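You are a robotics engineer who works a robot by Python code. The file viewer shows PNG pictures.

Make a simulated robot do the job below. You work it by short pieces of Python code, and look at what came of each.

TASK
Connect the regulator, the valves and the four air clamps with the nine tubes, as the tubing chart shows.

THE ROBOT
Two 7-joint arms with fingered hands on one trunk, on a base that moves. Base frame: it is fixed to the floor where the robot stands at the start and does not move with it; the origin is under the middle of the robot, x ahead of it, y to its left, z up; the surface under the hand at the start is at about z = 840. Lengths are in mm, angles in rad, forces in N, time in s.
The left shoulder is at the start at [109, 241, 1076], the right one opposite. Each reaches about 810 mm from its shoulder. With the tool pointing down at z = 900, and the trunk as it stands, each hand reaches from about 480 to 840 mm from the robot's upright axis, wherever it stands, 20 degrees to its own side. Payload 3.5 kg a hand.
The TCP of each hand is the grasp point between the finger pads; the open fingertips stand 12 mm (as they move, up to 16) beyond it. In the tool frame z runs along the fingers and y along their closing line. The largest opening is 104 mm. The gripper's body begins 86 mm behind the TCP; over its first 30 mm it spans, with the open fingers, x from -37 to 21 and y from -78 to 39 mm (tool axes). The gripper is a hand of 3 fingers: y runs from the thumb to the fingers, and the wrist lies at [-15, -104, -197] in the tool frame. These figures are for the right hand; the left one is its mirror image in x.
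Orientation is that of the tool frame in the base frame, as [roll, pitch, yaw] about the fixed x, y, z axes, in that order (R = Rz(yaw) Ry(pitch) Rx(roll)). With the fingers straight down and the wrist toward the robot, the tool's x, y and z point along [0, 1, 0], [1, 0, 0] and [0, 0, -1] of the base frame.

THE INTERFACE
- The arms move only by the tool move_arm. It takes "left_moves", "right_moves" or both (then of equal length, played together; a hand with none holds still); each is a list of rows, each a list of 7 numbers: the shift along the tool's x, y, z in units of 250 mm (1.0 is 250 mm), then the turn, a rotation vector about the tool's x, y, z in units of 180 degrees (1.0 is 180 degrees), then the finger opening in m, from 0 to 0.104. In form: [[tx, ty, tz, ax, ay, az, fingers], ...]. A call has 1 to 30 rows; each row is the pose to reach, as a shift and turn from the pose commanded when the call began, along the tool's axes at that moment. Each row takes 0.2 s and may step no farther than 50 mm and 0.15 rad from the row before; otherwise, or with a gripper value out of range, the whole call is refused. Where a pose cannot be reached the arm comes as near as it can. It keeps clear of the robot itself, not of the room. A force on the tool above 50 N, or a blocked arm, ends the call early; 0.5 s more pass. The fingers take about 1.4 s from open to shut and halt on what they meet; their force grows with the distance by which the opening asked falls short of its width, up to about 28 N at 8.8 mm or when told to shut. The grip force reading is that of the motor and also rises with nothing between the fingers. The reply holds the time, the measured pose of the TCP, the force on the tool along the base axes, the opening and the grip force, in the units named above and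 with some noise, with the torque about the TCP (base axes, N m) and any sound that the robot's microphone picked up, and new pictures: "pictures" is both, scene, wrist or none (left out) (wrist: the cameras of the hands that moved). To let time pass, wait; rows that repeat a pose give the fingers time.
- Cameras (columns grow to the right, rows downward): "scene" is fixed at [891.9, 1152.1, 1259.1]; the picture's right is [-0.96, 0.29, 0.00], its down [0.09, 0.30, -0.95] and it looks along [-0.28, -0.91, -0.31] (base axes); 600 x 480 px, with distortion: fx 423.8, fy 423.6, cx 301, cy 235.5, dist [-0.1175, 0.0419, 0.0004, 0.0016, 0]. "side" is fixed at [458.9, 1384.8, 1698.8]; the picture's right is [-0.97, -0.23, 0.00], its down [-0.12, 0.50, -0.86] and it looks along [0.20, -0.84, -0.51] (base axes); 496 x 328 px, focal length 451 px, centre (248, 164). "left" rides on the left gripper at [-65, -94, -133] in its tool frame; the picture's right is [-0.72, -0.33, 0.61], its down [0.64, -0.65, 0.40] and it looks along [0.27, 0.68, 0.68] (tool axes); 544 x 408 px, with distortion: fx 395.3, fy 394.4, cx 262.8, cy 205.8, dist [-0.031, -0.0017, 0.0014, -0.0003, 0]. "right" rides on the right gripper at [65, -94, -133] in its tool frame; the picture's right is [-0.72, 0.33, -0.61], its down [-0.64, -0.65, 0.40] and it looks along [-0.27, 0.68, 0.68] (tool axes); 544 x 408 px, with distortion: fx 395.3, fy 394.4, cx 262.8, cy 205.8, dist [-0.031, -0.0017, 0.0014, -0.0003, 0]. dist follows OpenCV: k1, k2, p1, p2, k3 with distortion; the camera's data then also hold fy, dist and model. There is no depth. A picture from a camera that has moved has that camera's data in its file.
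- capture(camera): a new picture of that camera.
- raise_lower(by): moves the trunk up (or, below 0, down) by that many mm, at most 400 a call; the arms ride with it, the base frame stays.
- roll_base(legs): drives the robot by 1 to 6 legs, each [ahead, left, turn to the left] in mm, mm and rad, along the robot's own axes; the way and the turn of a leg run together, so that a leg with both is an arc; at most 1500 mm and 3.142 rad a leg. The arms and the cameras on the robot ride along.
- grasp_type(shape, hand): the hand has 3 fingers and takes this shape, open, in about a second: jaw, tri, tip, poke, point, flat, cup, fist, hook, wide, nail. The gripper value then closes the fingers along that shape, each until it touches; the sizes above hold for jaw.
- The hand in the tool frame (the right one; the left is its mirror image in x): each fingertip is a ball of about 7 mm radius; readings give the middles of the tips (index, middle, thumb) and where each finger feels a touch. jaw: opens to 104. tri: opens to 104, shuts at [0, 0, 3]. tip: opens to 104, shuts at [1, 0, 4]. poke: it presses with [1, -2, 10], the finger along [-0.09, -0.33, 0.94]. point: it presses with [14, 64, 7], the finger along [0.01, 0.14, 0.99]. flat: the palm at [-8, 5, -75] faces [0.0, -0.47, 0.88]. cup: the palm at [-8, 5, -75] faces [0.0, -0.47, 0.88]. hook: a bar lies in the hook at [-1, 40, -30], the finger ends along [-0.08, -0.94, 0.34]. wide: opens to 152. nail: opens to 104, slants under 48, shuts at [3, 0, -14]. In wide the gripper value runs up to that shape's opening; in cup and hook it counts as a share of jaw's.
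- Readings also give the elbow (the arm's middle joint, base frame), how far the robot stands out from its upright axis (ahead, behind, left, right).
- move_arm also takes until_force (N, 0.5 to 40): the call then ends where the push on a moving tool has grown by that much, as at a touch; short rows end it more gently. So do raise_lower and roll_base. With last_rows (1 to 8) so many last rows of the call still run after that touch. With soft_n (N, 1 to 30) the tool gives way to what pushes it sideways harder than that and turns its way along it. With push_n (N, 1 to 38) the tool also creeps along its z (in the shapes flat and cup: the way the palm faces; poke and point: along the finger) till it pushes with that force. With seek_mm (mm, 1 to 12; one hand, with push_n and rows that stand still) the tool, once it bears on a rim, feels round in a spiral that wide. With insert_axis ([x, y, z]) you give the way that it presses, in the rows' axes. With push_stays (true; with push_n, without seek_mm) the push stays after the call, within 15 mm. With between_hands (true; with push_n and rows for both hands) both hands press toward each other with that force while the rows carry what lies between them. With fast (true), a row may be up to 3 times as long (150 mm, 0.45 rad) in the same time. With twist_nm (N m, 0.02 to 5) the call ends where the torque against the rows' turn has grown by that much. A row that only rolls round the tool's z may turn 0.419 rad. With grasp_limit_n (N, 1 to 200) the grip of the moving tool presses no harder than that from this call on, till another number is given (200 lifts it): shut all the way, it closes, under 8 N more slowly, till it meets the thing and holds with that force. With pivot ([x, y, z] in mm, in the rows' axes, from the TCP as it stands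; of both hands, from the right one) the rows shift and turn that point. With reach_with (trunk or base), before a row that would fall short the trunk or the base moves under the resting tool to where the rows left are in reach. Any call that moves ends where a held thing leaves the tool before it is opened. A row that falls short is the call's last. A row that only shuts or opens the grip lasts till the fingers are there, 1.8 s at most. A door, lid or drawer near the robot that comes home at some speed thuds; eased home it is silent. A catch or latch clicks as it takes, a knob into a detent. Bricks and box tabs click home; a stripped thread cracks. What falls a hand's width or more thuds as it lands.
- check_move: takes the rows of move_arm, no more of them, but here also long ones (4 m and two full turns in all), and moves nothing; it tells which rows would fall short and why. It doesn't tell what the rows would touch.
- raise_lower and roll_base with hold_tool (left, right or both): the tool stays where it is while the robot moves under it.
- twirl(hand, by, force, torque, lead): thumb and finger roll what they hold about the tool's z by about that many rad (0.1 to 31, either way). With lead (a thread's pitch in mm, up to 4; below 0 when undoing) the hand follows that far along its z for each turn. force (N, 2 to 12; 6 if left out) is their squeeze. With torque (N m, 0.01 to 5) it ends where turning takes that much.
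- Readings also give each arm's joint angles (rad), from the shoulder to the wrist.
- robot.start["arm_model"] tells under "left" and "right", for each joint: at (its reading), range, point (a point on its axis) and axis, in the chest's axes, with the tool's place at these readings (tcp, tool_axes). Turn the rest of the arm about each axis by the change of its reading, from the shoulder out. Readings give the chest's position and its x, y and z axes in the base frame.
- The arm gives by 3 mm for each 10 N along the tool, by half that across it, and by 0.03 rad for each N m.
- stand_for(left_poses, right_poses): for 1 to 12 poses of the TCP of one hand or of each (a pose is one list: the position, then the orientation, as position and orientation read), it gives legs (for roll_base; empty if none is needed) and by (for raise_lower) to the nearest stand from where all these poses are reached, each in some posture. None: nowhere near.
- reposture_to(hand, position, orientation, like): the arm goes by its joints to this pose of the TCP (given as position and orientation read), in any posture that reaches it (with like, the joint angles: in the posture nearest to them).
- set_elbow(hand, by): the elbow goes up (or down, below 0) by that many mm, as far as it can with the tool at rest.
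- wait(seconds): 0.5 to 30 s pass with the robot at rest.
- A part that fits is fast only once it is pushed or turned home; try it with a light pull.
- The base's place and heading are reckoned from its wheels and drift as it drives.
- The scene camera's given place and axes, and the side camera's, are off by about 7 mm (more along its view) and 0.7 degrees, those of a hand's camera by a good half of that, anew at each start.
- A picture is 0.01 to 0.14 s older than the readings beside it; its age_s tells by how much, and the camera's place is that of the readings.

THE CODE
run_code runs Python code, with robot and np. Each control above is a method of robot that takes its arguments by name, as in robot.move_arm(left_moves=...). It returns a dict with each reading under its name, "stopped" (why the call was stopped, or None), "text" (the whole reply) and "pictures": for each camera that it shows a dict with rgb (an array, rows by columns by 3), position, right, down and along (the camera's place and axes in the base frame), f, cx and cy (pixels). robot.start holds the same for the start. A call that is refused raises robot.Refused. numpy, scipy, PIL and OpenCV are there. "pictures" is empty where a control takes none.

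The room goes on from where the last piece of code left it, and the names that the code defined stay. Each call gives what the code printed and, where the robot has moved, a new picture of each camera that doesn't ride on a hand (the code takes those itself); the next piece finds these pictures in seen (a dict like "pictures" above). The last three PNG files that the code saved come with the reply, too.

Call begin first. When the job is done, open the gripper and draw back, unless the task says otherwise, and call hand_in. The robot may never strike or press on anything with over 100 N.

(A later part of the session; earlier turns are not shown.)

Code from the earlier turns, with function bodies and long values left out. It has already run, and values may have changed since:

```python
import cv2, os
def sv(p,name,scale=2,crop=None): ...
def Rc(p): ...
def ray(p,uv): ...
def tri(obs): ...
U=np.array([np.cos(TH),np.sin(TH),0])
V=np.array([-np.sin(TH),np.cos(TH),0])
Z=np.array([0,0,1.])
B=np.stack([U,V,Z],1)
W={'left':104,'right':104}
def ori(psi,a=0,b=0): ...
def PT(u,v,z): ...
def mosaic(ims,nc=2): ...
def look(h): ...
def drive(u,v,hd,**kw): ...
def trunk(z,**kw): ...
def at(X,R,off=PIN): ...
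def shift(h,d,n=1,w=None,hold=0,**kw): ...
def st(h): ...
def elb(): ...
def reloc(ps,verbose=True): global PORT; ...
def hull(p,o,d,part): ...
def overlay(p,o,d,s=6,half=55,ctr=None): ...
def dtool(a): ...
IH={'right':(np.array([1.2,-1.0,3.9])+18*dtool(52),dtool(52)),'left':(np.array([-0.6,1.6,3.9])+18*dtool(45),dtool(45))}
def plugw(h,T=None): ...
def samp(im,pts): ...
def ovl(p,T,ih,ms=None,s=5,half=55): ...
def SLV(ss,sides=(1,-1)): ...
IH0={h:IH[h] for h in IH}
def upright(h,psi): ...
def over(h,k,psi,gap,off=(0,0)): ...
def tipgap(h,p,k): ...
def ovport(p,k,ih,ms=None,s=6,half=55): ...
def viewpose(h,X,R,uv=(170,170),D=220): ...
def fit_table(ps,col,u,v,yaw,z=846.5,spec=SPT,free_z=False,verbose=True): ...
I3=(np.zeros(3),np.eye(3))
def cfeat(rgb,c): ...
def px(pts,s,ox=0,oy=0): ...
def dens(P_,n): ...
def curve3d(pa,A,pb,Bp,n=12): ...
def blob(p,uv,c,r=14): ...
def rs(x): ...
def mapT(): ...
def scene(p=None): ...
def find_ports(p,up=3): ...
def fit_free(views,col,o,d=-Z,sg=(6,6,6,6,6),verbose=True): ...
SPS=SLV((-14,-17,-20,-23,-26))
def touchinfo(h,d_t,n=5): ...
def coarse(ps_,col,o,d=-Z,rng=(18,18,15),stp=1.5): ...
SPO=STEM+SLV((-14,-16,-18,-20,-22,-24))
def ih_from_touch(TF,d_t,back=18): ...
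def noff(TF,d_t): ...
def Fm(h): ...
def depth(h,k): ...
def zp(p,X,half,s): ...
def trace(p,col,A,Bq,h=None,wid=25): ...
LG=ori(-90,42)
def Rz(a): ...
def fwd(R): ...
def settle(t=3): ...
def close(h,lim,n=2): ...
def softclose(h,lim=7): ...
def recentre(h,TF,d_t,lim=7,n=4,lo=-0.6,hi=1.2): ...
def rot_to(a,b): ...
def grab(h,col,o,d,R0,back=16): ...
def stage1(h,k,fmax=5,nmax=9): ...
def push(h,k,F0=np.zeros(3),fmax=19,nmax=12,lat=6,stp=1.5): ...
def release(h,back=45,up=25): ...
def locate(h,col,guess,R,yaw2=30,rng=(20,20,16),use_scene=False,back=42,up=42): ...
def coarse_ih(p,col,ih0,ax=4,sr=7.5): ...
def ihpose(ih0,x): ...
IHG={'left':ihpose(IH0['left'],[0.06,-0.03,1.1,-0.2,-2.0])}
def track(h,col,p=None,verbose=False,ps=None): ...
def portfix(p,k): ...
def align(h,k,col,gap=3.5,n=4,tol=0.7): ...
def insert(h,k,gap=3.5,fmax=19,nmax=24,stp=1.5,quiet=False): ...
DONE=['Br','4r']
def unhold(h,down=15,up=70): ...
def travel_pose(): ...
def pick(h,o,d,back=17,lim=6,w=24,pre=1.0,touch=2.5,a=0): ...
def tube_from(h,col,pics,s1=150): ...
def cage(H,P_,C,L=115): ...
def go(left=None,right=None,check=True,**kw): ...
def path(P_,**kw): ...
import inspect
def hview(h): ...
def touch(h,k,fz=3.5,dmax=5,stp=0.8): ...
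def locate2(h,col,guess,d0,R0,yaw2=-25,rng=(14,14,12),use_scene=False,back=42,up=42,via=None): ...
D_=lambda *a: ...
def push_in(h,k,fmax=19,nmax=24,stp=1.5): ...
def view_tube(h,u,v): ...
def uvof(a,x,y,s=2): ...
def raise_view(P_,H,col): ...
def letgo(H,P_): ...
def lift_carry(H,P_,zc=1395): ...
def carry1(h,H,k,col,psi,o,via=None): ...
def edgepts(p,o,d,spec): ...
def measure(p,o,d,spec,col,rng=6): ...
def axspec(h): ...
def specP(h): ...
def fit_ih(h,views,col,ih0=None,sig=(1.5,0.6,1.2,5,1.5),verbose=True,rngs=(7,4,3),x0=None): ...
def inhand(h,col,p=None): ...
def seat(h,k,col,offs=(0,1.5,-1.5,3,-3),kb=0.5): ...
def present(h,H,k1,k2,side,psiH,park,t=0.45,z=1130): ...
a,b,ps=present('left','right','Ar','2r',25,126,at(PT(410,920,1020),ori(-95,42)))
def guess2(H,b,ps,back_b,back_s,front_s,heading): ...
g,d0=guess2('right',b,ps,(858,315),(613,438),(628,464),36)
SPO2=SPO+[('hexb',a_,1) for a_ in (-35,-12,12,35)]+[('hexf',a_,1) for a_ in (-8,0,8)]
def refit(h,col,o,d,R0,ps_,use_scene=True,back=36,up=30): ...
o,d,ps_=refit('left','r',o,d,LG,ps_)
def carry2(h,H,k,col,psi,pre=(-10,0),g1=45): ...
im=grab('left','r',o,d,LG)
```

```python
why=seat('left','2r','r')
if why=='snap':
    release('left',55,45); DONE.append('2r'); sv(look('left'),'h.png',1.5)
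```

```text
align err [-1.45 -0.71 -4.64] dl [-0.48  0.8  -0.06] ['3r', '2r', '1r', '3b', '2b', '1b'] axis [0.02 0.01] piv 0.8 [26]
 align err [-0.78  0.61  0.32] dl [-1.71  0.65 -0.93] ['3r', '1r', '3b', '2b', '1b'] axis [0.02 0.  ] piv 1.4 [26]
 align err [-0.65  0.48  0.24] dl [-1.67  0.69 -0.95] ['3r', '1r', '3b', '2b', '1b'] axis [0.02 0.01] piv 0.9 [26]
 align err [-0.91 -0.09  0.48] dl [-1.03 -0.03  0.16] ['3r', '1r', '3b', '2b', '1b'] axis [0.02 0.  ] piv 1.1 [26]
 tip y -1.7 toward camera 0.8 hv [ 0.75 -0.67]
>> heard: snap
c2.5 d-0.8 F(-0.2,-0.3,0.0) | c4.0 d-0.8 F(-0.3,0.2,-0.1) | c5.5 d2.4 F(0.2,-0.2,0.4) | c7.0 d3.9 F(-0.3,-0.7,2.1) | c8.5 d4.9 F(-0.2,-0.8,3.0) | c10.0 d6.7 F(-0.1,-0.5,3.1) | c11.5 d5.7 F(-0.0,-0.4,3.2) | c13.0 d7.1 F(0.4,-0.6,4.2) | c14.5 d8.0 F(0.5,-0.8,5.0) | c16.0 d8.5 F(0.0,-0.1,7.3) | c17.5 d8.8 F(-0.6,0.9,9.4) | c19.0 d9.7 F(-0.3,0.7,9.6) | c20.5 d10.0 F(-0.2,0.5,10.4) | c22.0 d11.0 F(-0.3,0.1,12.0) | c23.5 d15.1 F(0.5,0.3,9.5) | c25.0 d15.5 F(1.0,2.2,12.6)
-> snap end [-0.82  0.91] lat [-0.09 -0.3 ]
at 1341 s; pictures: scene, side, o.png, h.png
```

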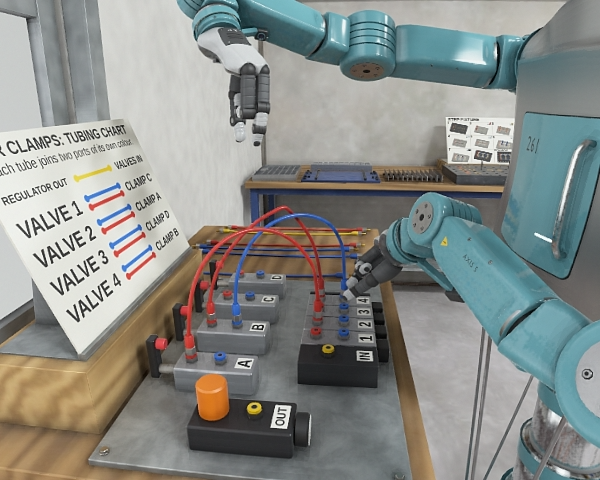

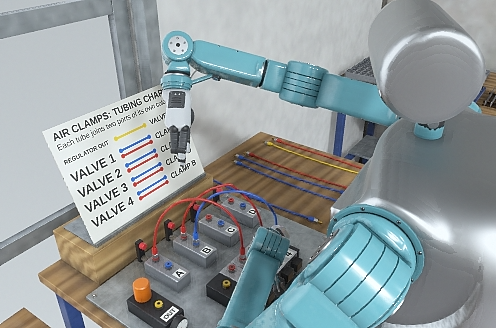

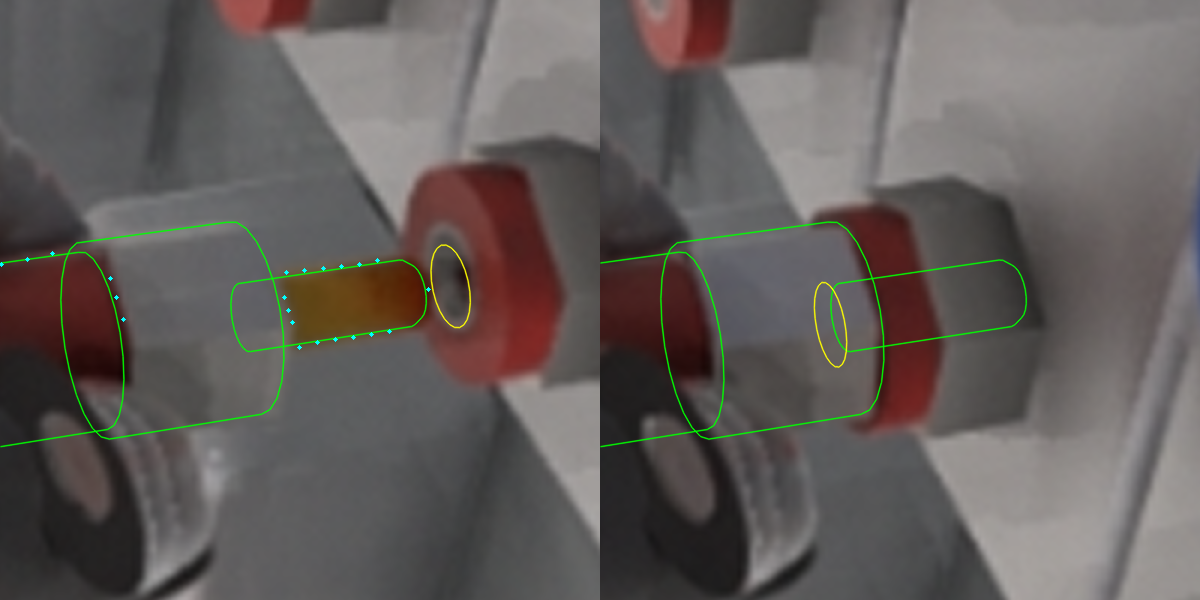

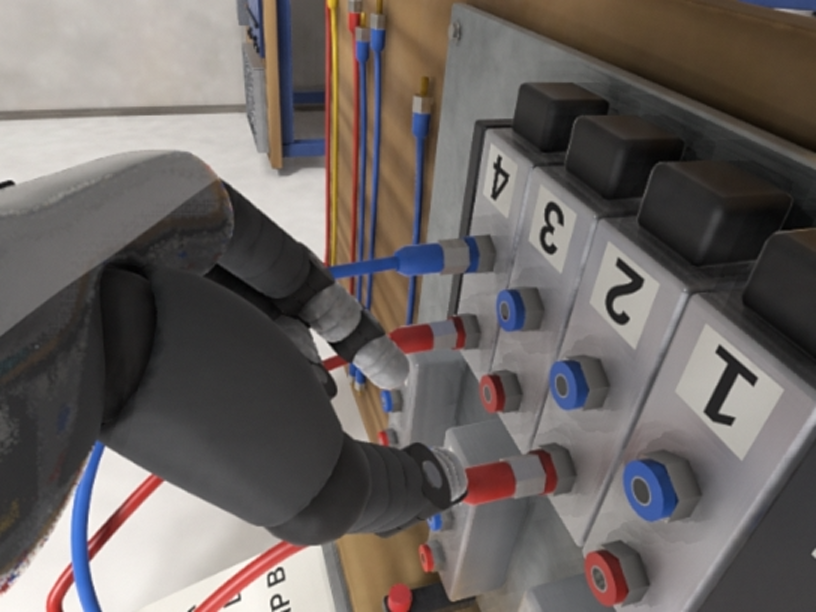

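```python
go(left=at(PT(340,880,1040),ori(-90,25)),step=20,until_force=4)
travel_pose(); drive(-20,235,0); trunk(1262)
a=view_tube('right',328,232); elb()
sv(a,'h.png',2)
```

```text
right off by 3.1 0.008
base [-20.6 220.5   0.3]
elbows [ 237.81  643.6  1151.7 ] [ 255.01 -121.24 1084.4 ]
at 1368 s; pictures: scene, side, h.png
```

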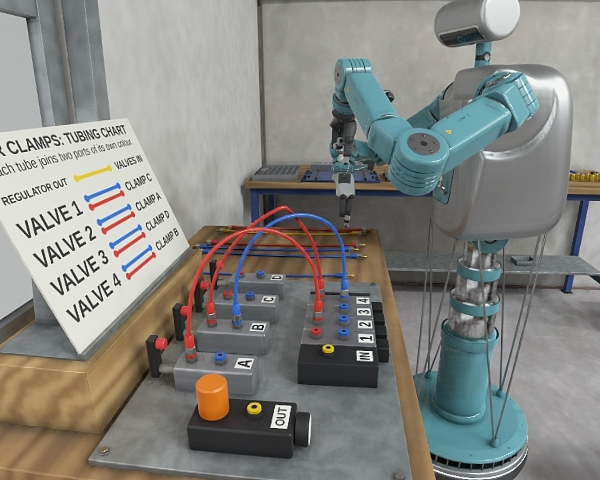

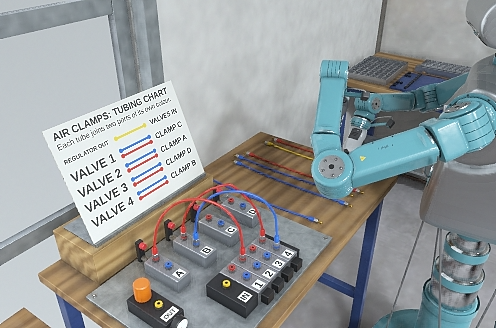

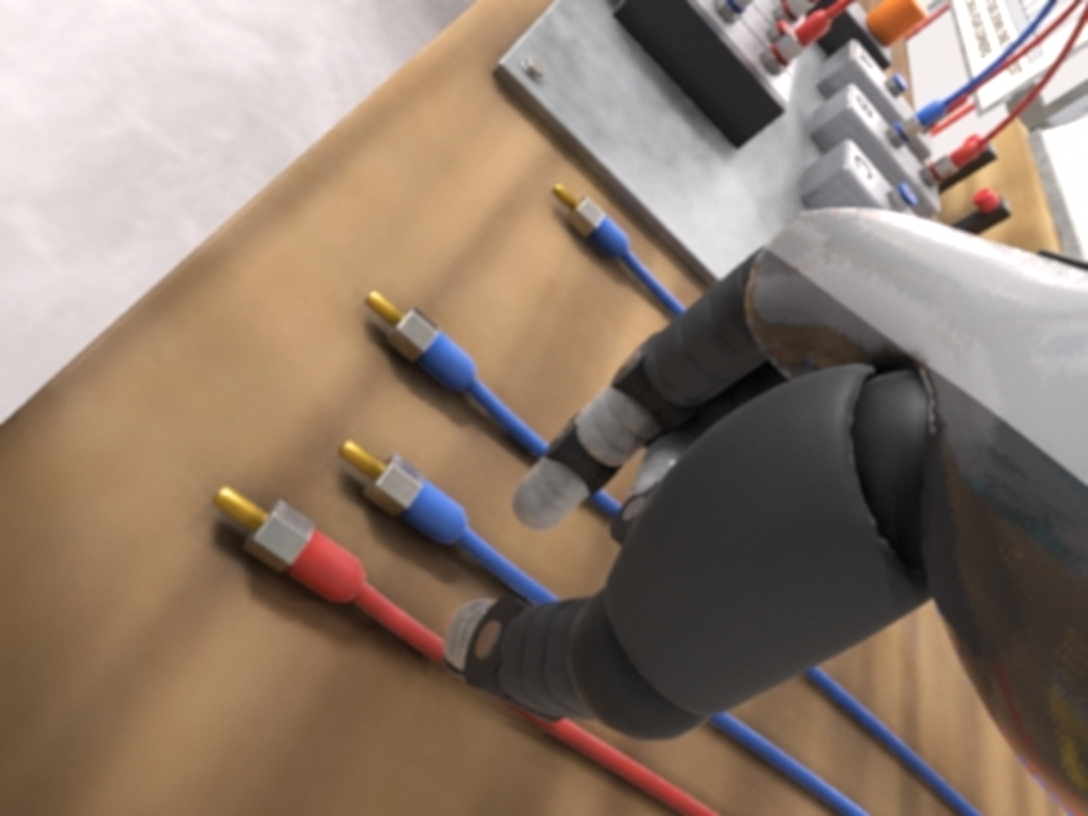

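```python
q=uvof(a,262,522); print(q, uvof(a,380,473))
(o,d),x,ms=fit_table([a],'r',q[0],q[1],180)
sv(ovl(a,I3,(o,d),ms[0],5,60),'f.png',1)
ok=pick('right',o,d); print(ok)
if ok: C=raise_view('right','left','r')
```

```text
[330.53 235.82 846.5 ] [350.47 272.37 846.5 ]
plug u,v,yaw,z,el,bias [330.71 235.64 182.4  846.5   -0.     0.54   0.25] pts [29] rms 0.11
right pin [348.35 236.75 849.3 ] F [-1.2 -0.5  1. ] w 24.9 g 0.0 tips [[0.2, 19.2, 4.9], [0.8, -19.5, 2.4]] touch [[3.4, 21.1, 11.9], None, None]
right pin [346.74 238.04 849.4 ] F [-0.48  0.89  4.5 ] w 9.2 g 6.0 tips [[0.4, 9.4, 3.7], [0.4, -14.0, 3.1]] touch [[2.2, 8.2, 7.9], None, [0.5, -7.3, 2.8]]
right pin [348.3  236.08 858.7 ] F [0.36 0.69 0.2 ] w 9.1 g 6.0 tips [[0.4, 9.4, 3.7], [0.4, -14.0, 3.1]] touch [[0.5, 5.2, 4.8], None, [0.0, -8.1, 3.4]]
True
right pin [365.18 236.37 976.3 ] F [ 0.42  0.28 -0.5 ] w 9.5 g 6.4 tips [[0.9, 11.2, 4.2], [1.3, -13.0, 1.7]] touch [[1.1, 5.8, 5.1], None, [1.1, -7.5, 3.2]]
left off by 4.1 0.005
tube [-0.37, -0.001, 0.06, 3.0] score 0.82
elbows [ 307.33  505.81 1152.7 ] [ 276.66 -111.84 1104.6 ]
at 1392 s; pictures: scene, side, f.png, o.png
```

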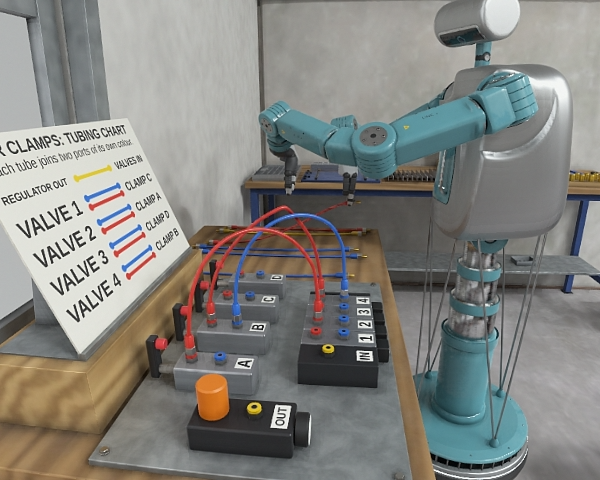

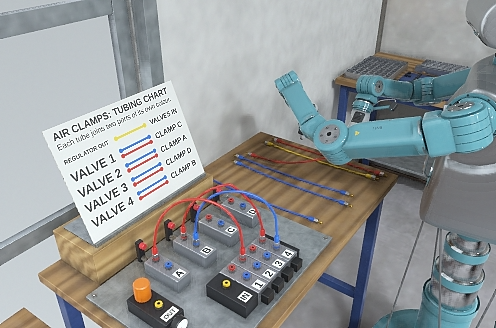

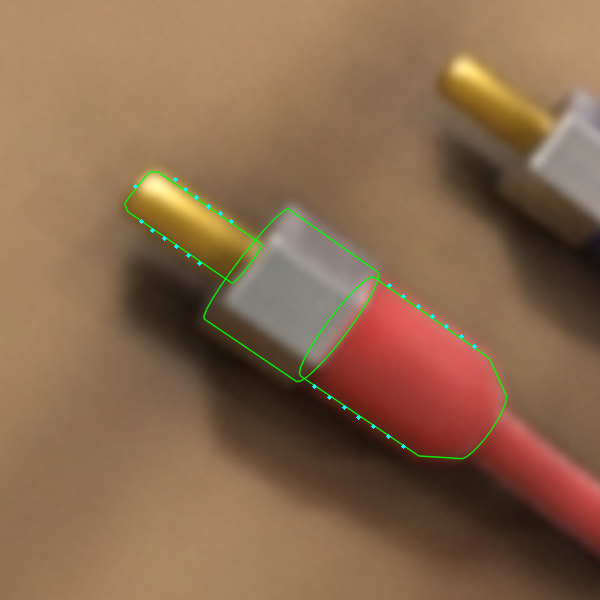

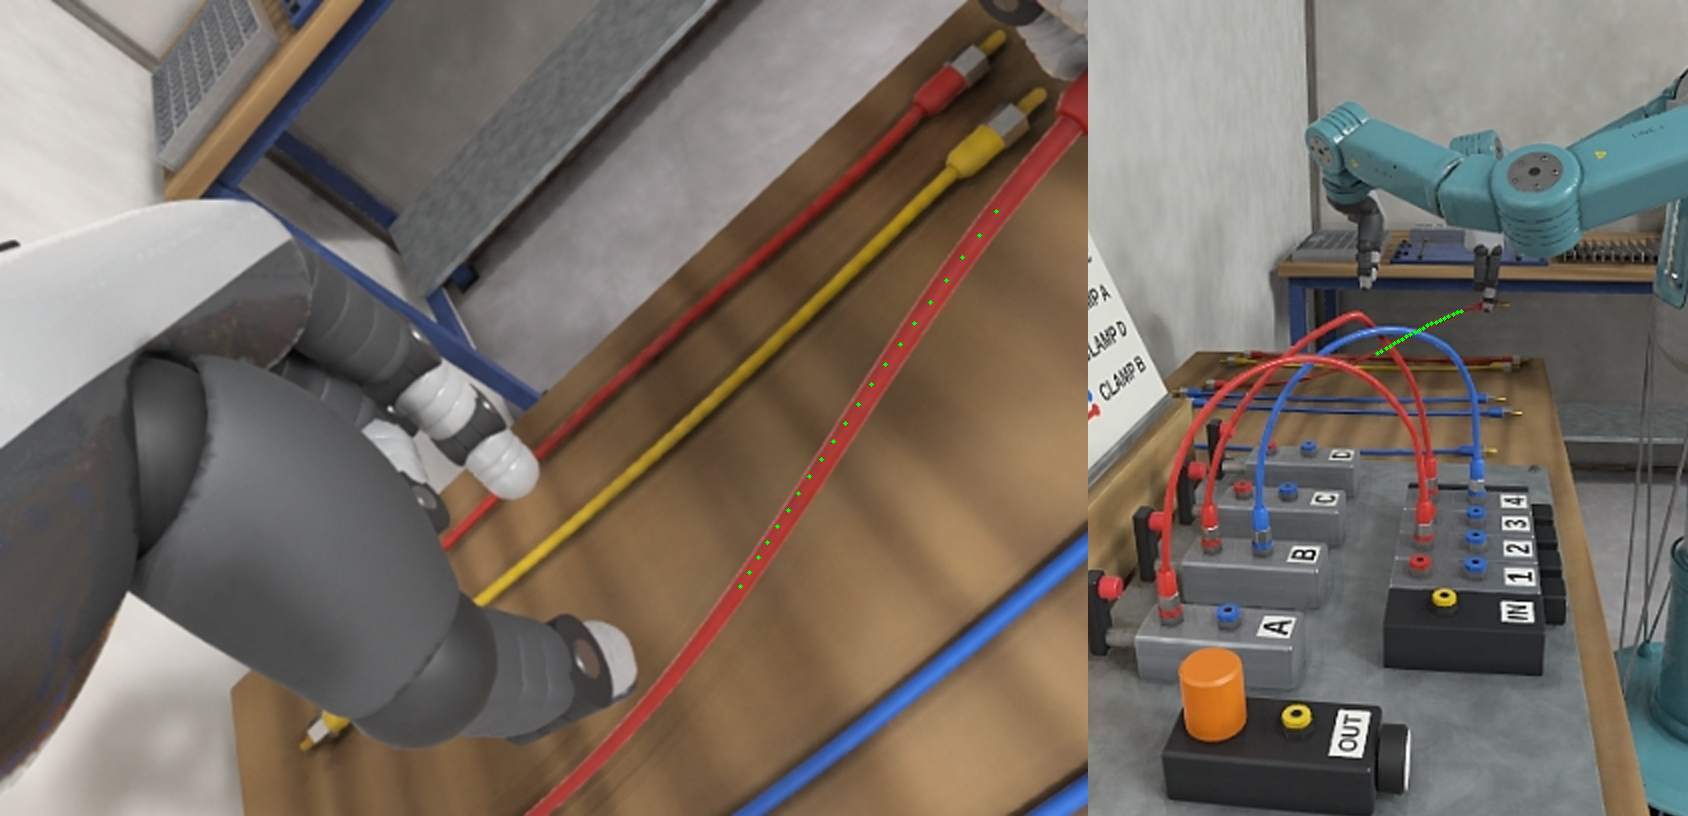

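```python
im=cage('left','right',C); 
letgo('left','right'); st('left'); st('right')
sv(look('left'),'h.png',1.5)
lift_carry('left','right')
sv(scene(),'s.png',2); elb()
```

```text
left off by 3.5 0.007
left pin [479.83 240.51 909.1 ] F [0.45 1.27 0.2 ] w 0.0 g 6.9 tips [[-1.7, 3.7, 4.2], [0.5, -5.4, 4.1]] touch None
right pin [367.9  234.24 966.8 ] F [-1.62  0.52 -0.4 ] w 9.4 g 6.5 tips [[0.8, 10.6, 3.3], [-0.1, -12.9, 2.5]] touch [[-0.8, 6.3, 5.8], None, [-0.2, -7.1, 3.4]]
left pin [479.36 241.39 964.9 ] F [-0.28 -0.11 -0.2 ] w 0.0 g 6.5 tips [[-1.7, 3.7, 4.2], [0.5, -5.4, 4.1]] touch None
right pin [323.8  235.67 999.5 ] F [-0.32 -0.78  0.3 ] w 34.1 g 0.0 tips [[0.1, 23.7, 4.1], [0.4, -25.7, 2.9]] touch None
right off by 5.3 0.007
left pin [ 448.67  240.65 1396.2 ] F [ 0.08 -0.72 -0.6 ] w 0.0 g 6.7 tips [[-1.7, 3.7, 4.2], [0.5, -5.4, 4.1]] touch None
right pin [ 357.24   61.93 1209.6 ] F [-0.32 -0.02  0.7 ] w 34.1 g 0.2 tips [[0.1, 23.7, 4.1], [0.4, -25.7, 2.9]] touch None
elbows [ 299.4   473.74 1429.4 ] [ 217.76 -238.53 1244.  ]
at 1438 s; pictures: scene, side, h.png, s.png
```

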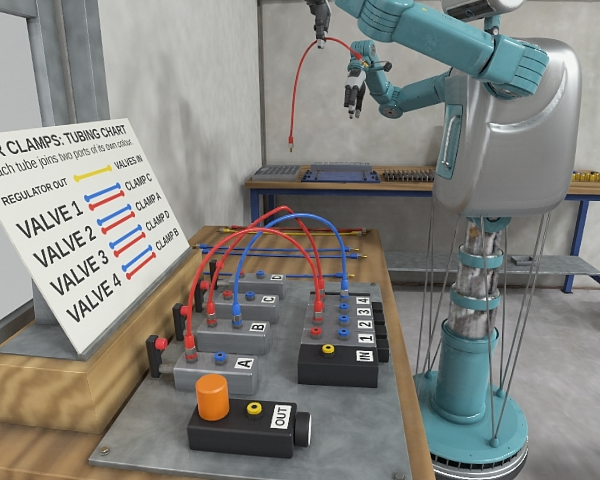

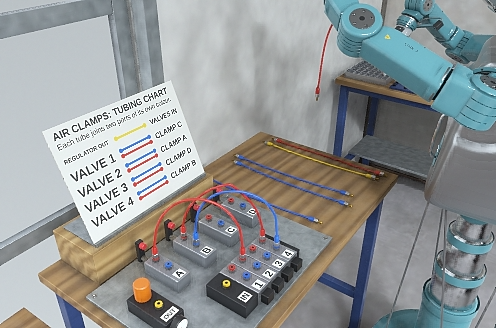

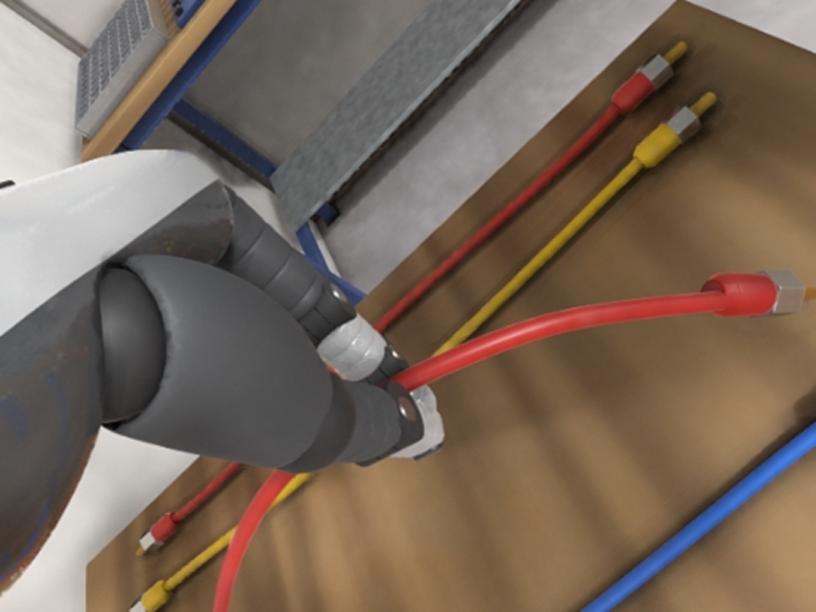

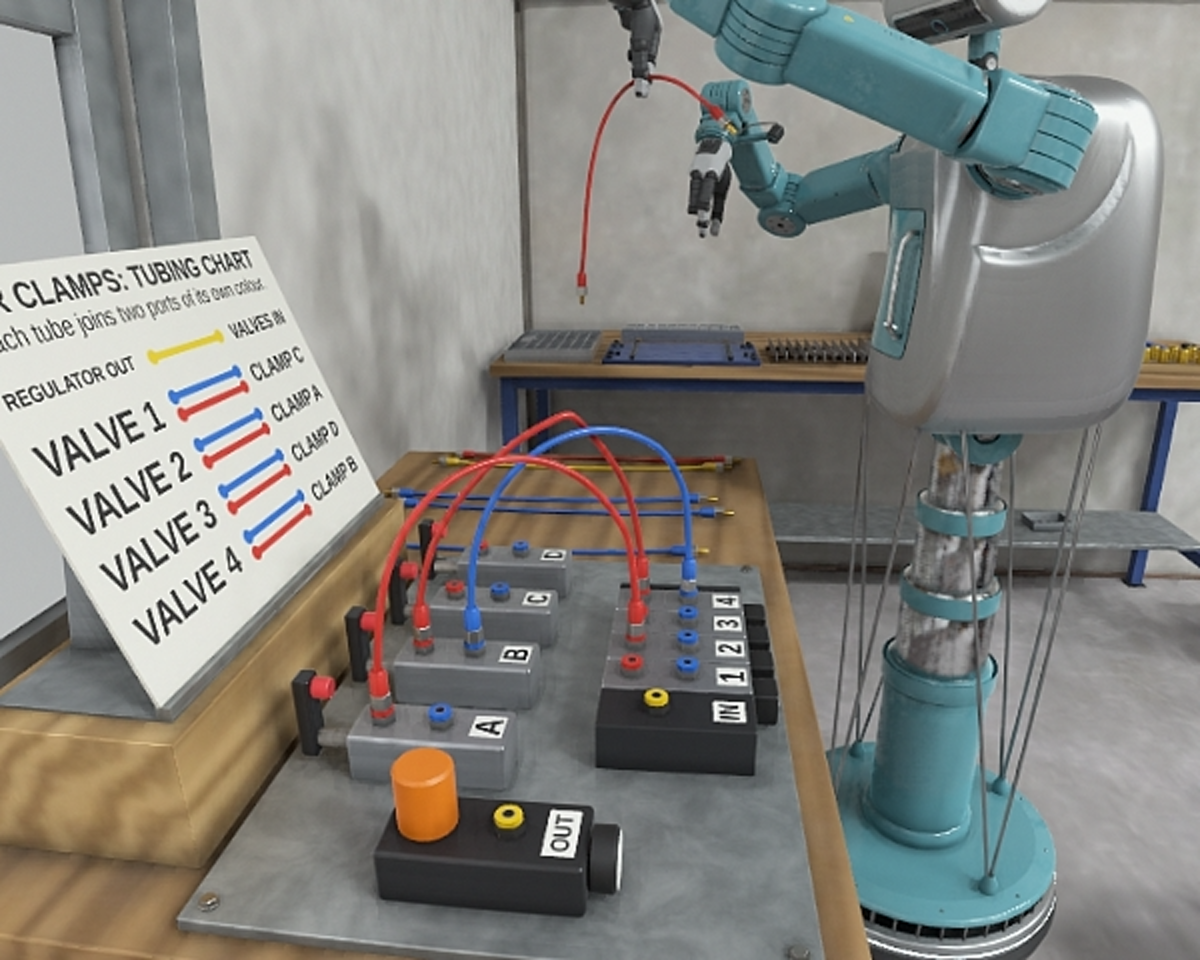

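```python
drive(-20,705,-4)
go(left=at(PT(500,670,1395),ori(-115,0)),step=8,until_force=3)
go(left=at(PT(500,670,1275),ori(-122,0)),step=8,until_force=3); st('left')
W['right']=30; RG2=ori(115,-42)
go(right=at(PT(465,555,1035),RG2),step=20,until_force=4); elb()
settle(8)
a=look('left'); b=look('right'); ps=scene(); reloc([a,b])
sv(ps,'s.png',2); sv(mosaic([a,b]),'h.png',1.5)
```

```text
base [-18.3 711.   -4. ]
Traceback (most recent call last):
  File "code141", line 2, in <module>
    go(left=at(PT(500,670,1395),ori(-115,0)),step=8,until_force=3)
    ~~^^^^^^^^^^^^^^^^^^^^^^^^^^^^^^^^^^^^^^^^^^^^^^^^^^^^^^^^^^^^
  File "code100", line 7, in go
    if not t.startswith('every'): raise RuntimeError(t)
                                  ^^^^^^^^^^^^^^^^^^^^^
RuntimeError: left hand would fall short: row 1 (row 1: the arm is stretched; short by 33.0 mm and 0.105 rad; the last pose is in reach with the trunk moved by 150.0 mm; with reach_with the robot looks for a place from which the rows are in reach)
at 1450 s; pictures: scene, side
```

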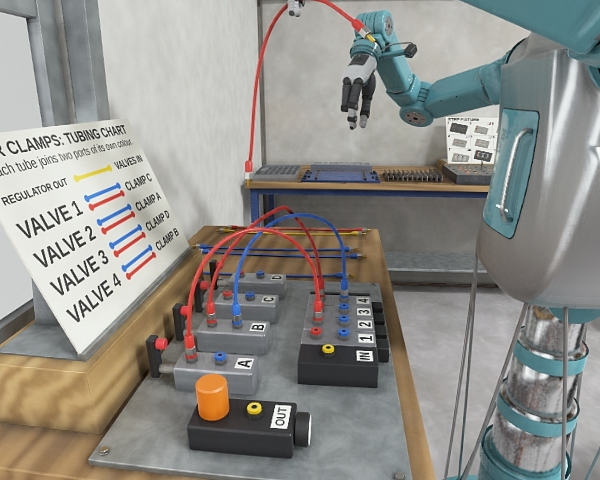

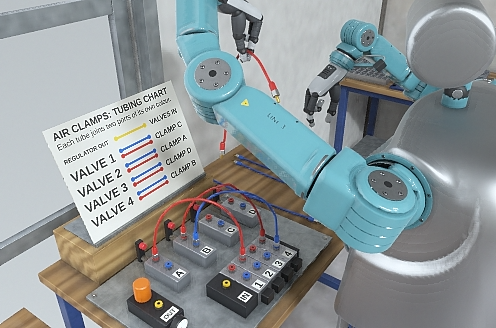

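```python
go(left=at(PT(465,680,1365),ori(-112,0)),step=8,until_force=3)
go(left=at(PT(500,670,1275),ori(-122,0)),step=8,until_force=3); st('left')
W['right']=30; RG2=ori(115,-42)
go(right=at(PT(465,555,1035),RG2),step=20,until_force=4); elb()
settle(8)
a=look('left'); b=look('right'); ps=scene(); reloc([a,b])
sv(ps,'s.png',2); sv(mosaic([a,b]),'h.png',1.5)
```

```text
Traceback (most recent call last):
  File "code142", line 2, in <module>
    go(left=at(PT(500,670,1275),ori(-122,0)),step=8,until_force=3); st('left')
    ~~^^^^^^^^^^^^^^^^^^^^^^^^^^^^^^^^^^^^^^^^^^^^^^^^^^^^^^^^^^^^
  File "code100", line 7, in go
    if not t.startswith('every'): raise RuntimeError(t)
                                  ^^^^^^^^^^^^^^^^^^^^^
RuntimeError: left hand would fall short: row 1 (row 1: the arm is stretched; short by 13.0 mm and 0.017 rad; the last pose is in reach with the trunk moved by 50.0 mm; with reach_with the robot looks for a place from which the rows are in reach)
at 1455 s; pictures: scene, side
```

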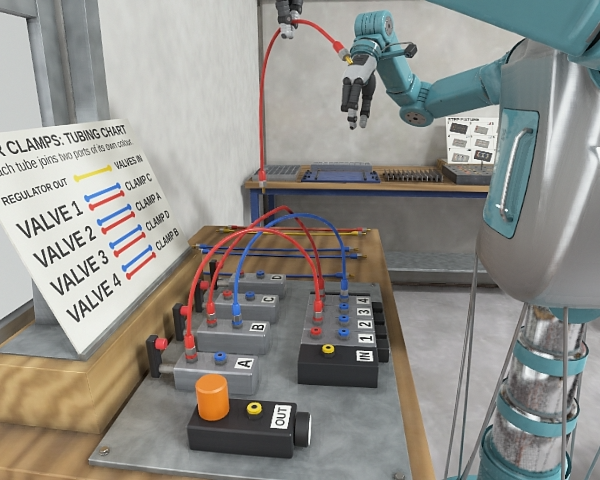

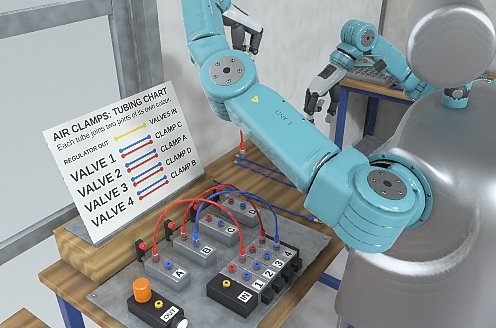

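```python
go(left=at(PT(498,672,1272),ori(-120,8)),step=8,until_force=3); st('left')
W['right']=30; RG2=ori(115,-42)
go(right=at(PT(465,555,1035),RG2),step=20,until_force=4); elb()
settle(8)
a=look('left'); b=look('right'); ps=scene(); reloc([a,b])
sv(ps,'s.png',2); sv(mosaic([a,b]),'h.png',1.5)
```

```text
left pin [ 497.65  672.18 1271.53] F [-0.4  0.7 -1.5] w 0.0 g 6.9 tips [[-1.7, 3.7, 4.2], [0.5, -5.4, 4.1]] touch None
elbows [ 336.15  922.78 1362.8 ] [ 154.45  273.09 1145.9 ]
map shift [-9.7  22.43] mrad 22.9
  left {'Dr': [-1.8, 0.4], 'Db': [-1.8, 0.1], 'Cb': [-2.2, 0.1]}
  right {'Dr': [1.2, 0.6], 'Cr': [0.9, 0.6], 'Cb': [0.7, 0.6], 'Db': [1.2, 0.5]}
at 1480 s; pictures: scene, side, s.png, h.png
```

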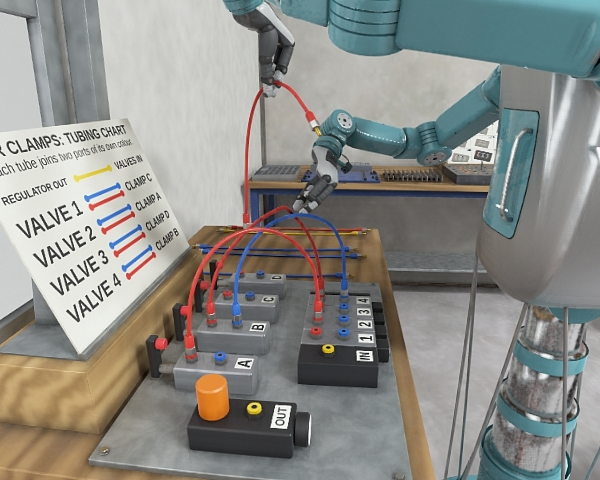

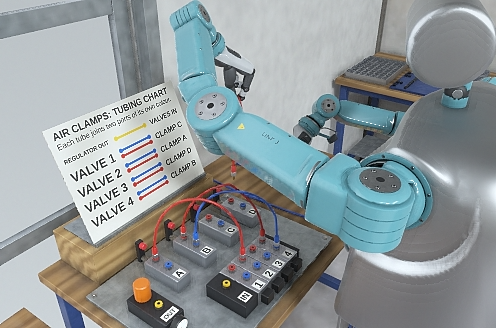

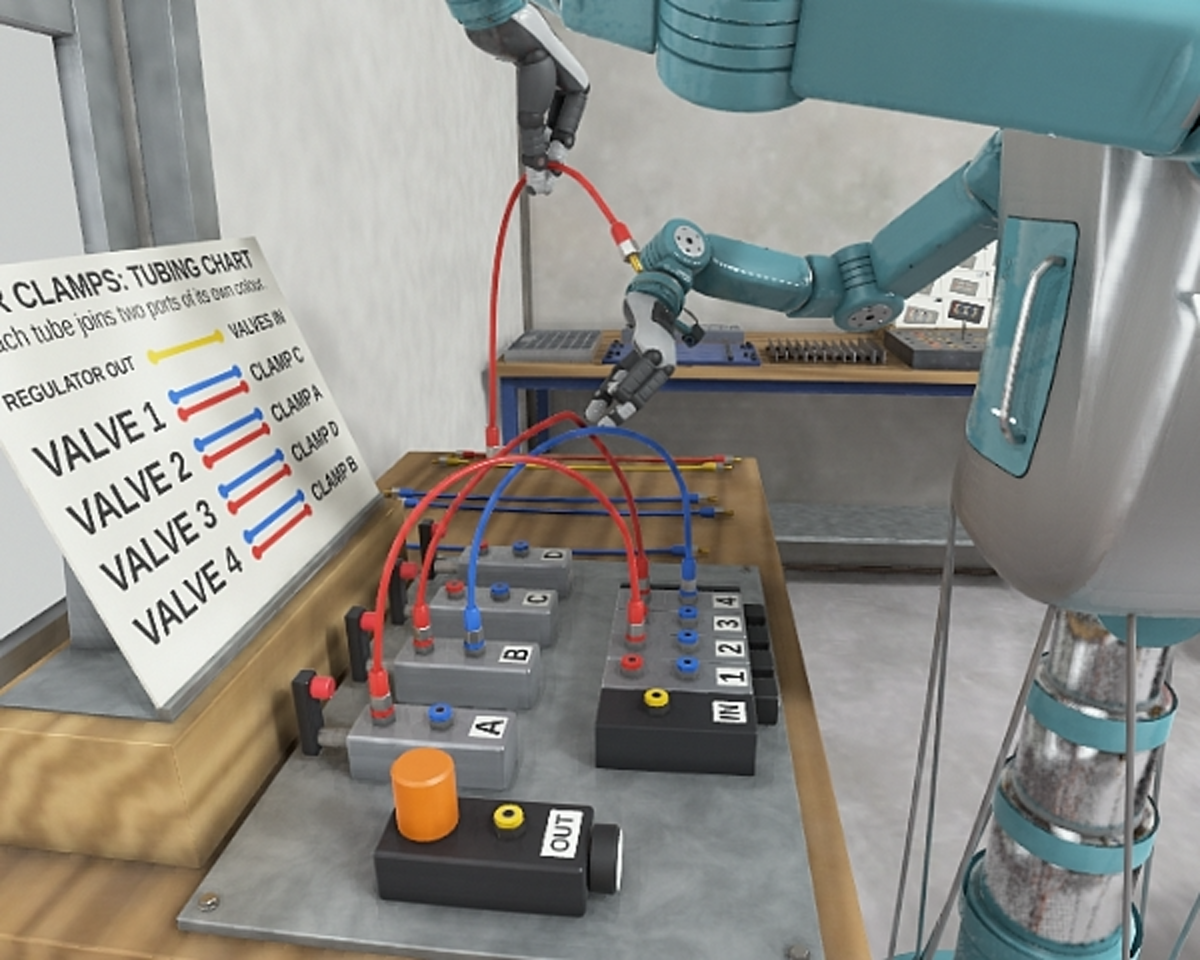

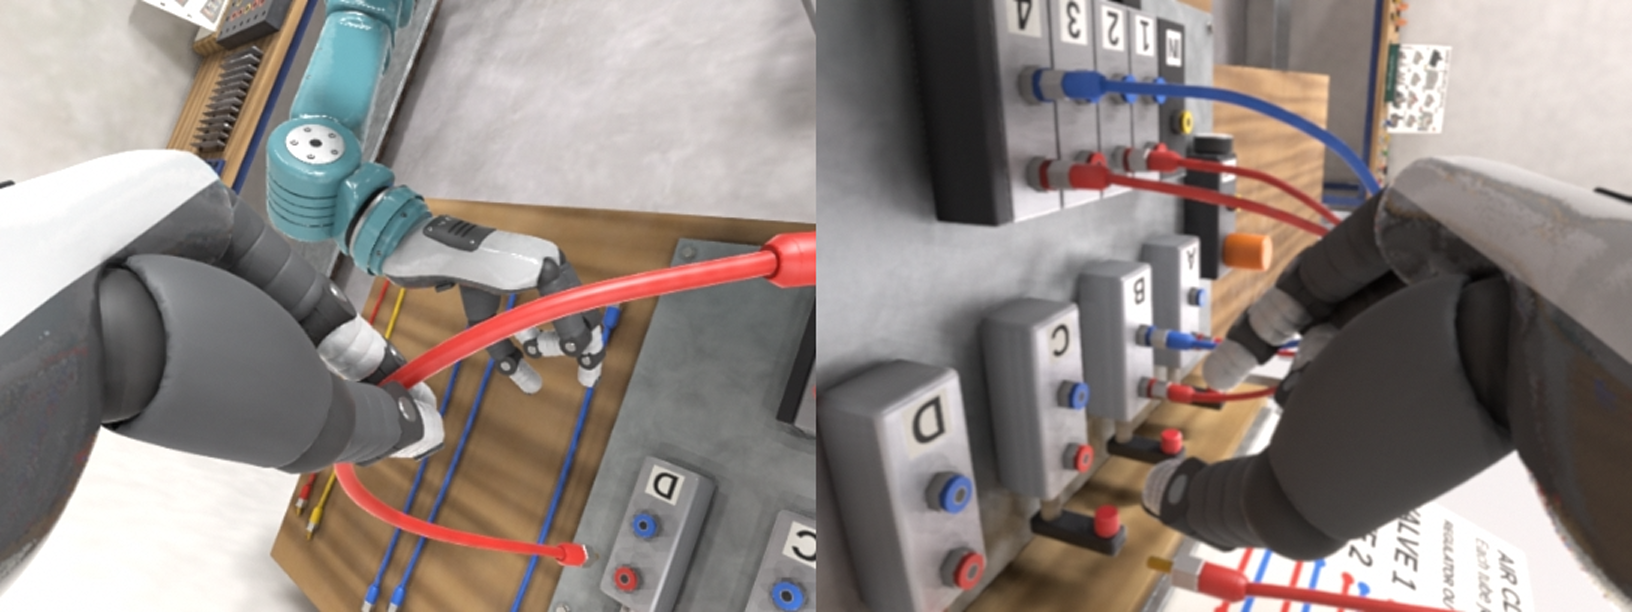

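```python
reloc([b])
g,e=tri([(a,px([(586,553)],1.5)[0]),(b,px([(1172,568)],1.5,816)[0])]); print(B.T@g,e)
def locate2(h,col,guess,d0,R0,yaw2=-25,rng=(14,14,12),use_scene=False,back=42,up=42,via=None):
    ps_=[]; d0=d0/np.linalg.norm(d0); Rt=rot_to(-Z,d0)
    for i,Ri in enumerate((Rz(yaw2)@R0,R0)):
        X=guess+Rt@(Z*(16+up)-fwd(Ri)*back-Ri[:,1]*18)
        if i==0 and via is not None: go(**{h:at(X+via,Rt@Ri)},step=12,astep=0.07,until_force=4)
        go(**{h:at(X,Rt@Ri)},step=12,astep=0.07,until_force=4)
        settle(2.5); ps_.append(look(h))
    o=coarse(ps_,col,guess,d0,rng=rng,stp=2.0)
    views=[(p,SPO) for p in ps_]
    (o,d),ms=fit_free(views,col,o,d0,sg=(3,3,3,8,8),verbose=False)
    views=[(p,SPO2) for p in ps_]
    if use_scene: views.append((scene(),SPS))
    (o,d),ms=fit_free(views,col,o,d,sg=(3,3,3,10,10))
    ims=[ovl(p,I3,(o,d),m,4,55) if p['f']<400 else ovl(p,I3,(o,d),m,11,20) for (p,_),m in zip(views,ms)]
    sv(np.hstack([cv2.resize(i,(440,440)) for i in ims]),'o.png',1)
    return o,d,ps_
o,d,ps_=locate2('right','r',g,-Z,RG2,yaw2=-25); elb()
```

```text
map shift [-8.97 22.69] mrad 25.5
  right {'Dr': [0.1, -0.0], 'Cr': [0.1, 0.1], 'Cb': [-0.1, 0.1], 'Db': [0.1, 0.0]}
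[ 567.09  603.48 1003.34] [1.0348373521492802, 1.0348373521494338]
right off by 4.1 0.009
coarse [ 569.09  605.48 1003.34] score 11.6
plug [ 570.2   606.34 1004.09] dir [-0.   -0.01 -1.  ] pts [30, 30] rms 0.24 sd [0.19 0.09 0.12 0.42 0.35]
elbows [ 336.08  921.67 1361.9 ] [ 218.73  317.8  1171.6 ]
at 1492 s; pictures: scene, side, o.png
```

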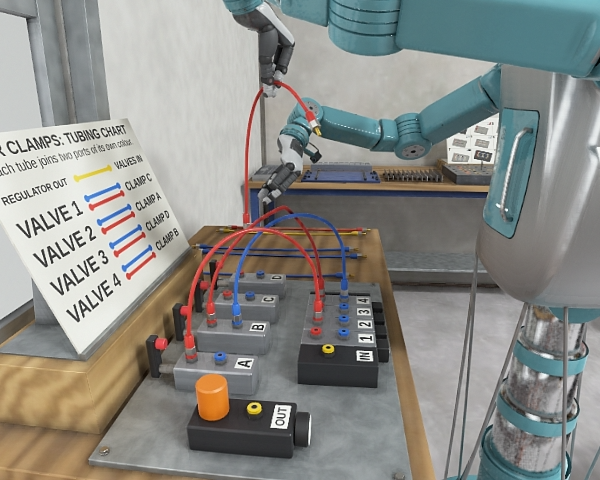

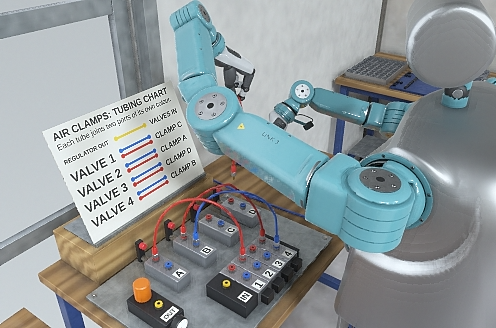

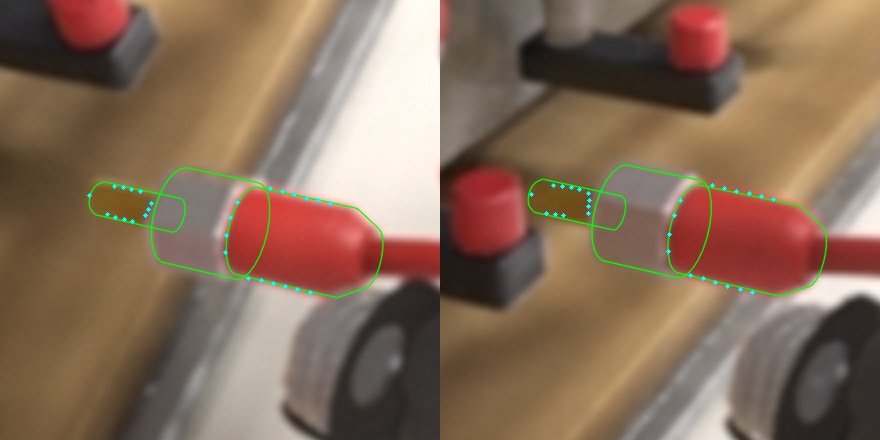

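```python
im=grab('right','r',o,d,RG2); st('right')
if im is not None:
    im2=carry1('right','left','Cr','r',118,o,via=[(35,(0,-50))])
    sv(np.hstack([cv2.resize(im,(560,560)),im2]),'o.png',1); sv(look('right'),'h.png',1.5)
```

```text
touch [[1.9, 6.2, 3.0], [2.2, -7.0, 1.4]] tips [[1.1, 10.4, 3.6], [-0.2, -11.8, 2.7]] | n of touch [1.69 2.99] n of tips [0.75 0.39] gap 22.2 g 7.5
 offset 2.68
touch [[1.0, 5.9, 3.8], [1.0, -8.0, 3.0]] tips [[0.7, 10.9, 3.1], [-0.1, -13.2, 2.8]] | n of touch [0.61 1.06] n of tips [0.79 0.39] gap 24.1 g 6.8
 offset 0.68
right fit n,y,s,piv,yaw,bias [-0.04 -0.05  0.84  0.27 -0.51 -0.26  0.24] pts [13] tip 3 rms px 1.27
 in hand [2.32 6.53 1.91] yaw 16.9 d [0.64 0.3  0.71]
right pin [ 570.29  605.11 1020.49] F [-0.41 -0.06 -0.6 ] w 9.6 g 10.2 tips [[0.7, 10.9, 3.1], [-0.1, -13.2, 2.8]] touch [[0.6, 5.9, 4.9], None, [1.5, -7.8, 3.0]]
right off by 3.8 0.004
piv -7.4
piv -22.7
right pin [592.09 696.08 941.75] F [ 0.29 -0.96  0.3 ] w 7.8 g 9.4 tips [[0.7, 10.9, 3.1], [0.0, -13.2, 3.2]] touch [[1.2, 6.1, 5.5], None, [0.7, -6.5, 3.1]]
left pin [ 519.52  760.78 1174.63] F [-0.18 -0.62  0.1 ] w 0.0 g 7.1 tips [[-1.7, 3.7, 4.2], [0.5, -5.4, 4.1]] touch None
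elbows [ 330.86  997.23 1298.3 ] [ 275.52  496.64 1195.9 ]
at 1526 s; pictures: scene, side, o.png, h.png
```

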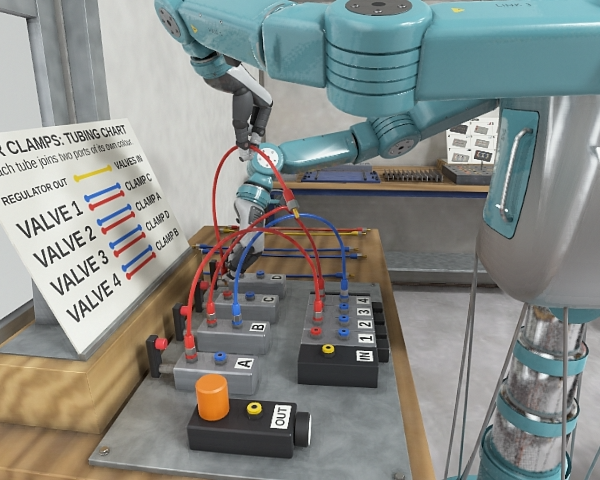

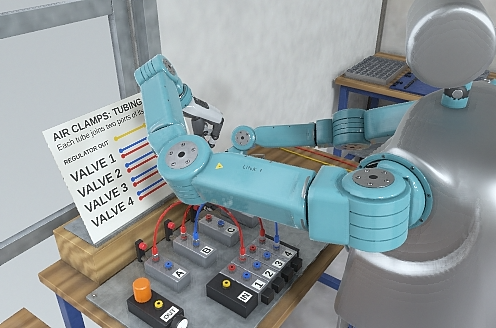

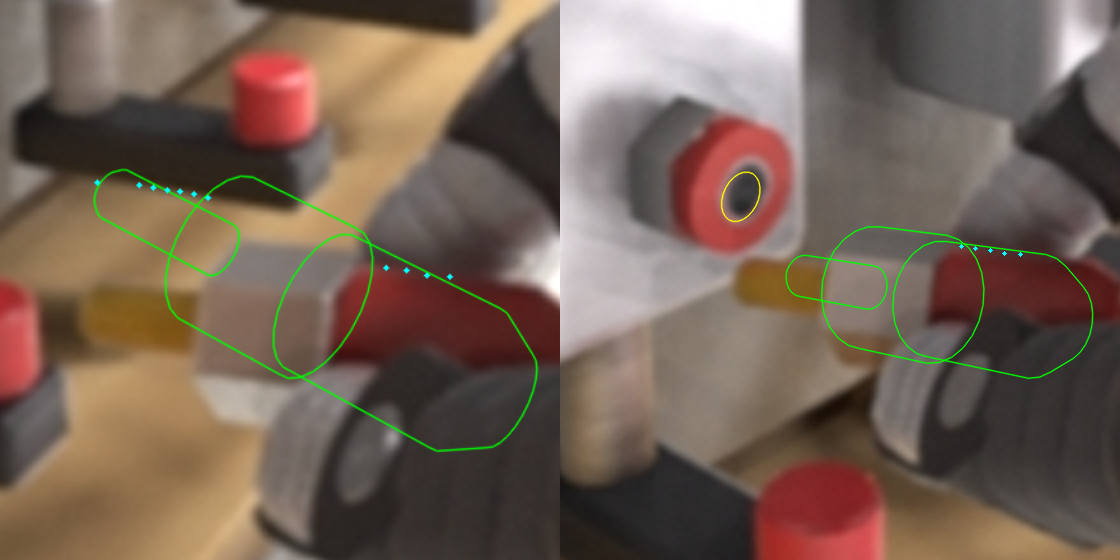

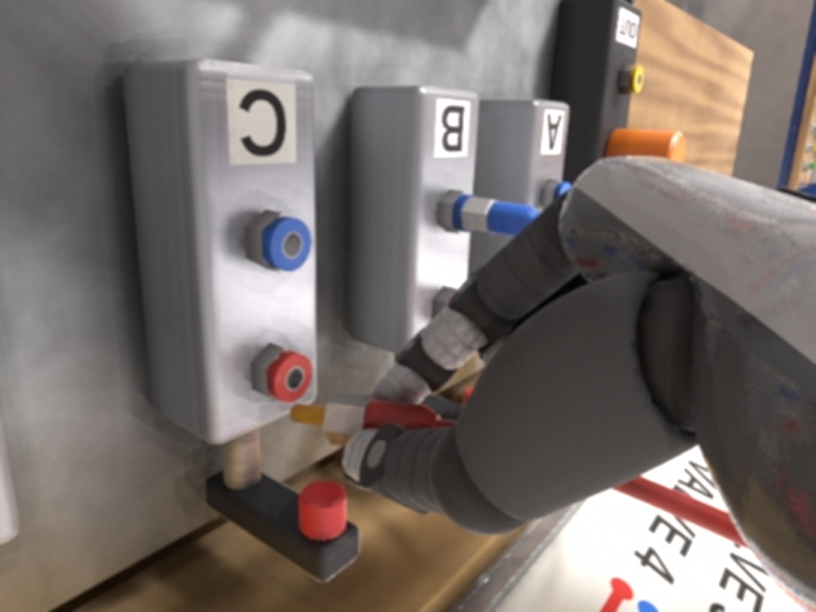

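```python
_src=inspect.getsource(coarse_ih).replace('def coarse_ih(p,col,ih0,ax=4,sr=7.5):','def coarse_ih(p,col,ih0,ax=4,sr=6,lim=None):\n    lim=lim or (9 if ax==4 else 18)').replace('np.arange(-18,18.1,1.5)','np.arange(-lim,lim+.1,1.5)')
exec(_src)
def inhand(h,col,p=None):
    p=p or look(h); best=None
    for i1 in (coarse_ih(p,col,IH0[h],4),ihpose(IH0[h],[0,0,-1,0,-2.5]),coarse_ih(p,col,ihpose(IH0[h],[0,0,0,0,-2]),3)):
        i1,m=fit_ih(h,[(p,p['tool'],[s for s in specP(h) if s[0]!='tip'])],col,i1,(0.6,0.5,2,1.5,3),verbose=False)
        i2,m=fit_ih(h,[(p,p['tool'],specP(h))],col,i1,(0.5,0.4,2,3,3),rngs=(4,3),verbose=False)
        uv,_=edgepts(p,p['tool'][0]+p['tool'][1]@i2[0],p['tool'][1]@i2[1],specP(h))
        sc_=sum(abs((q-uv[i])@n)<0.9 for i,q,n in m[0])-0.25*abs(np.degrees(i2[1][1])+2)
        if best is None or sc_>best[0]: best=(sc_,i2,m)
    IH[h]=IHG[h]=best[1]
    print(' in hand score',round(best[0],1),IH[h][0]-IH0[h][0],'yaw',round(np.degrees(IH[h][1][1]),1),'d',IH[h][1])
    INQ[h]=best[0]
    return ovl(p,p['tool'],IH[h],best[2][0],4)
INQ={}
shift('right',Z*8,n=2)
for i in range(2): im=inhand('right','r'); settle(0.5)
sv(im,'o.png',2); print(IH0['right'], B.T@plugw('right')[1])
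```

```text
in hand score 25.8 [-1.48 -0.78 -0.47] yaw -3.0 d [ 0.63 -0.05  0.78]
 in hand score 25.8 [-1.47 -0.77 -0.46] yaw -2.9 d [ 0.63 -0.05  0.78]
(array([11.94, -1.09, 15.07]), array([0.67, 0.  , 0.74])) [ 0.09 -0.32 -0.94]
at 1529 s; pictures: scene, side, o.png
```

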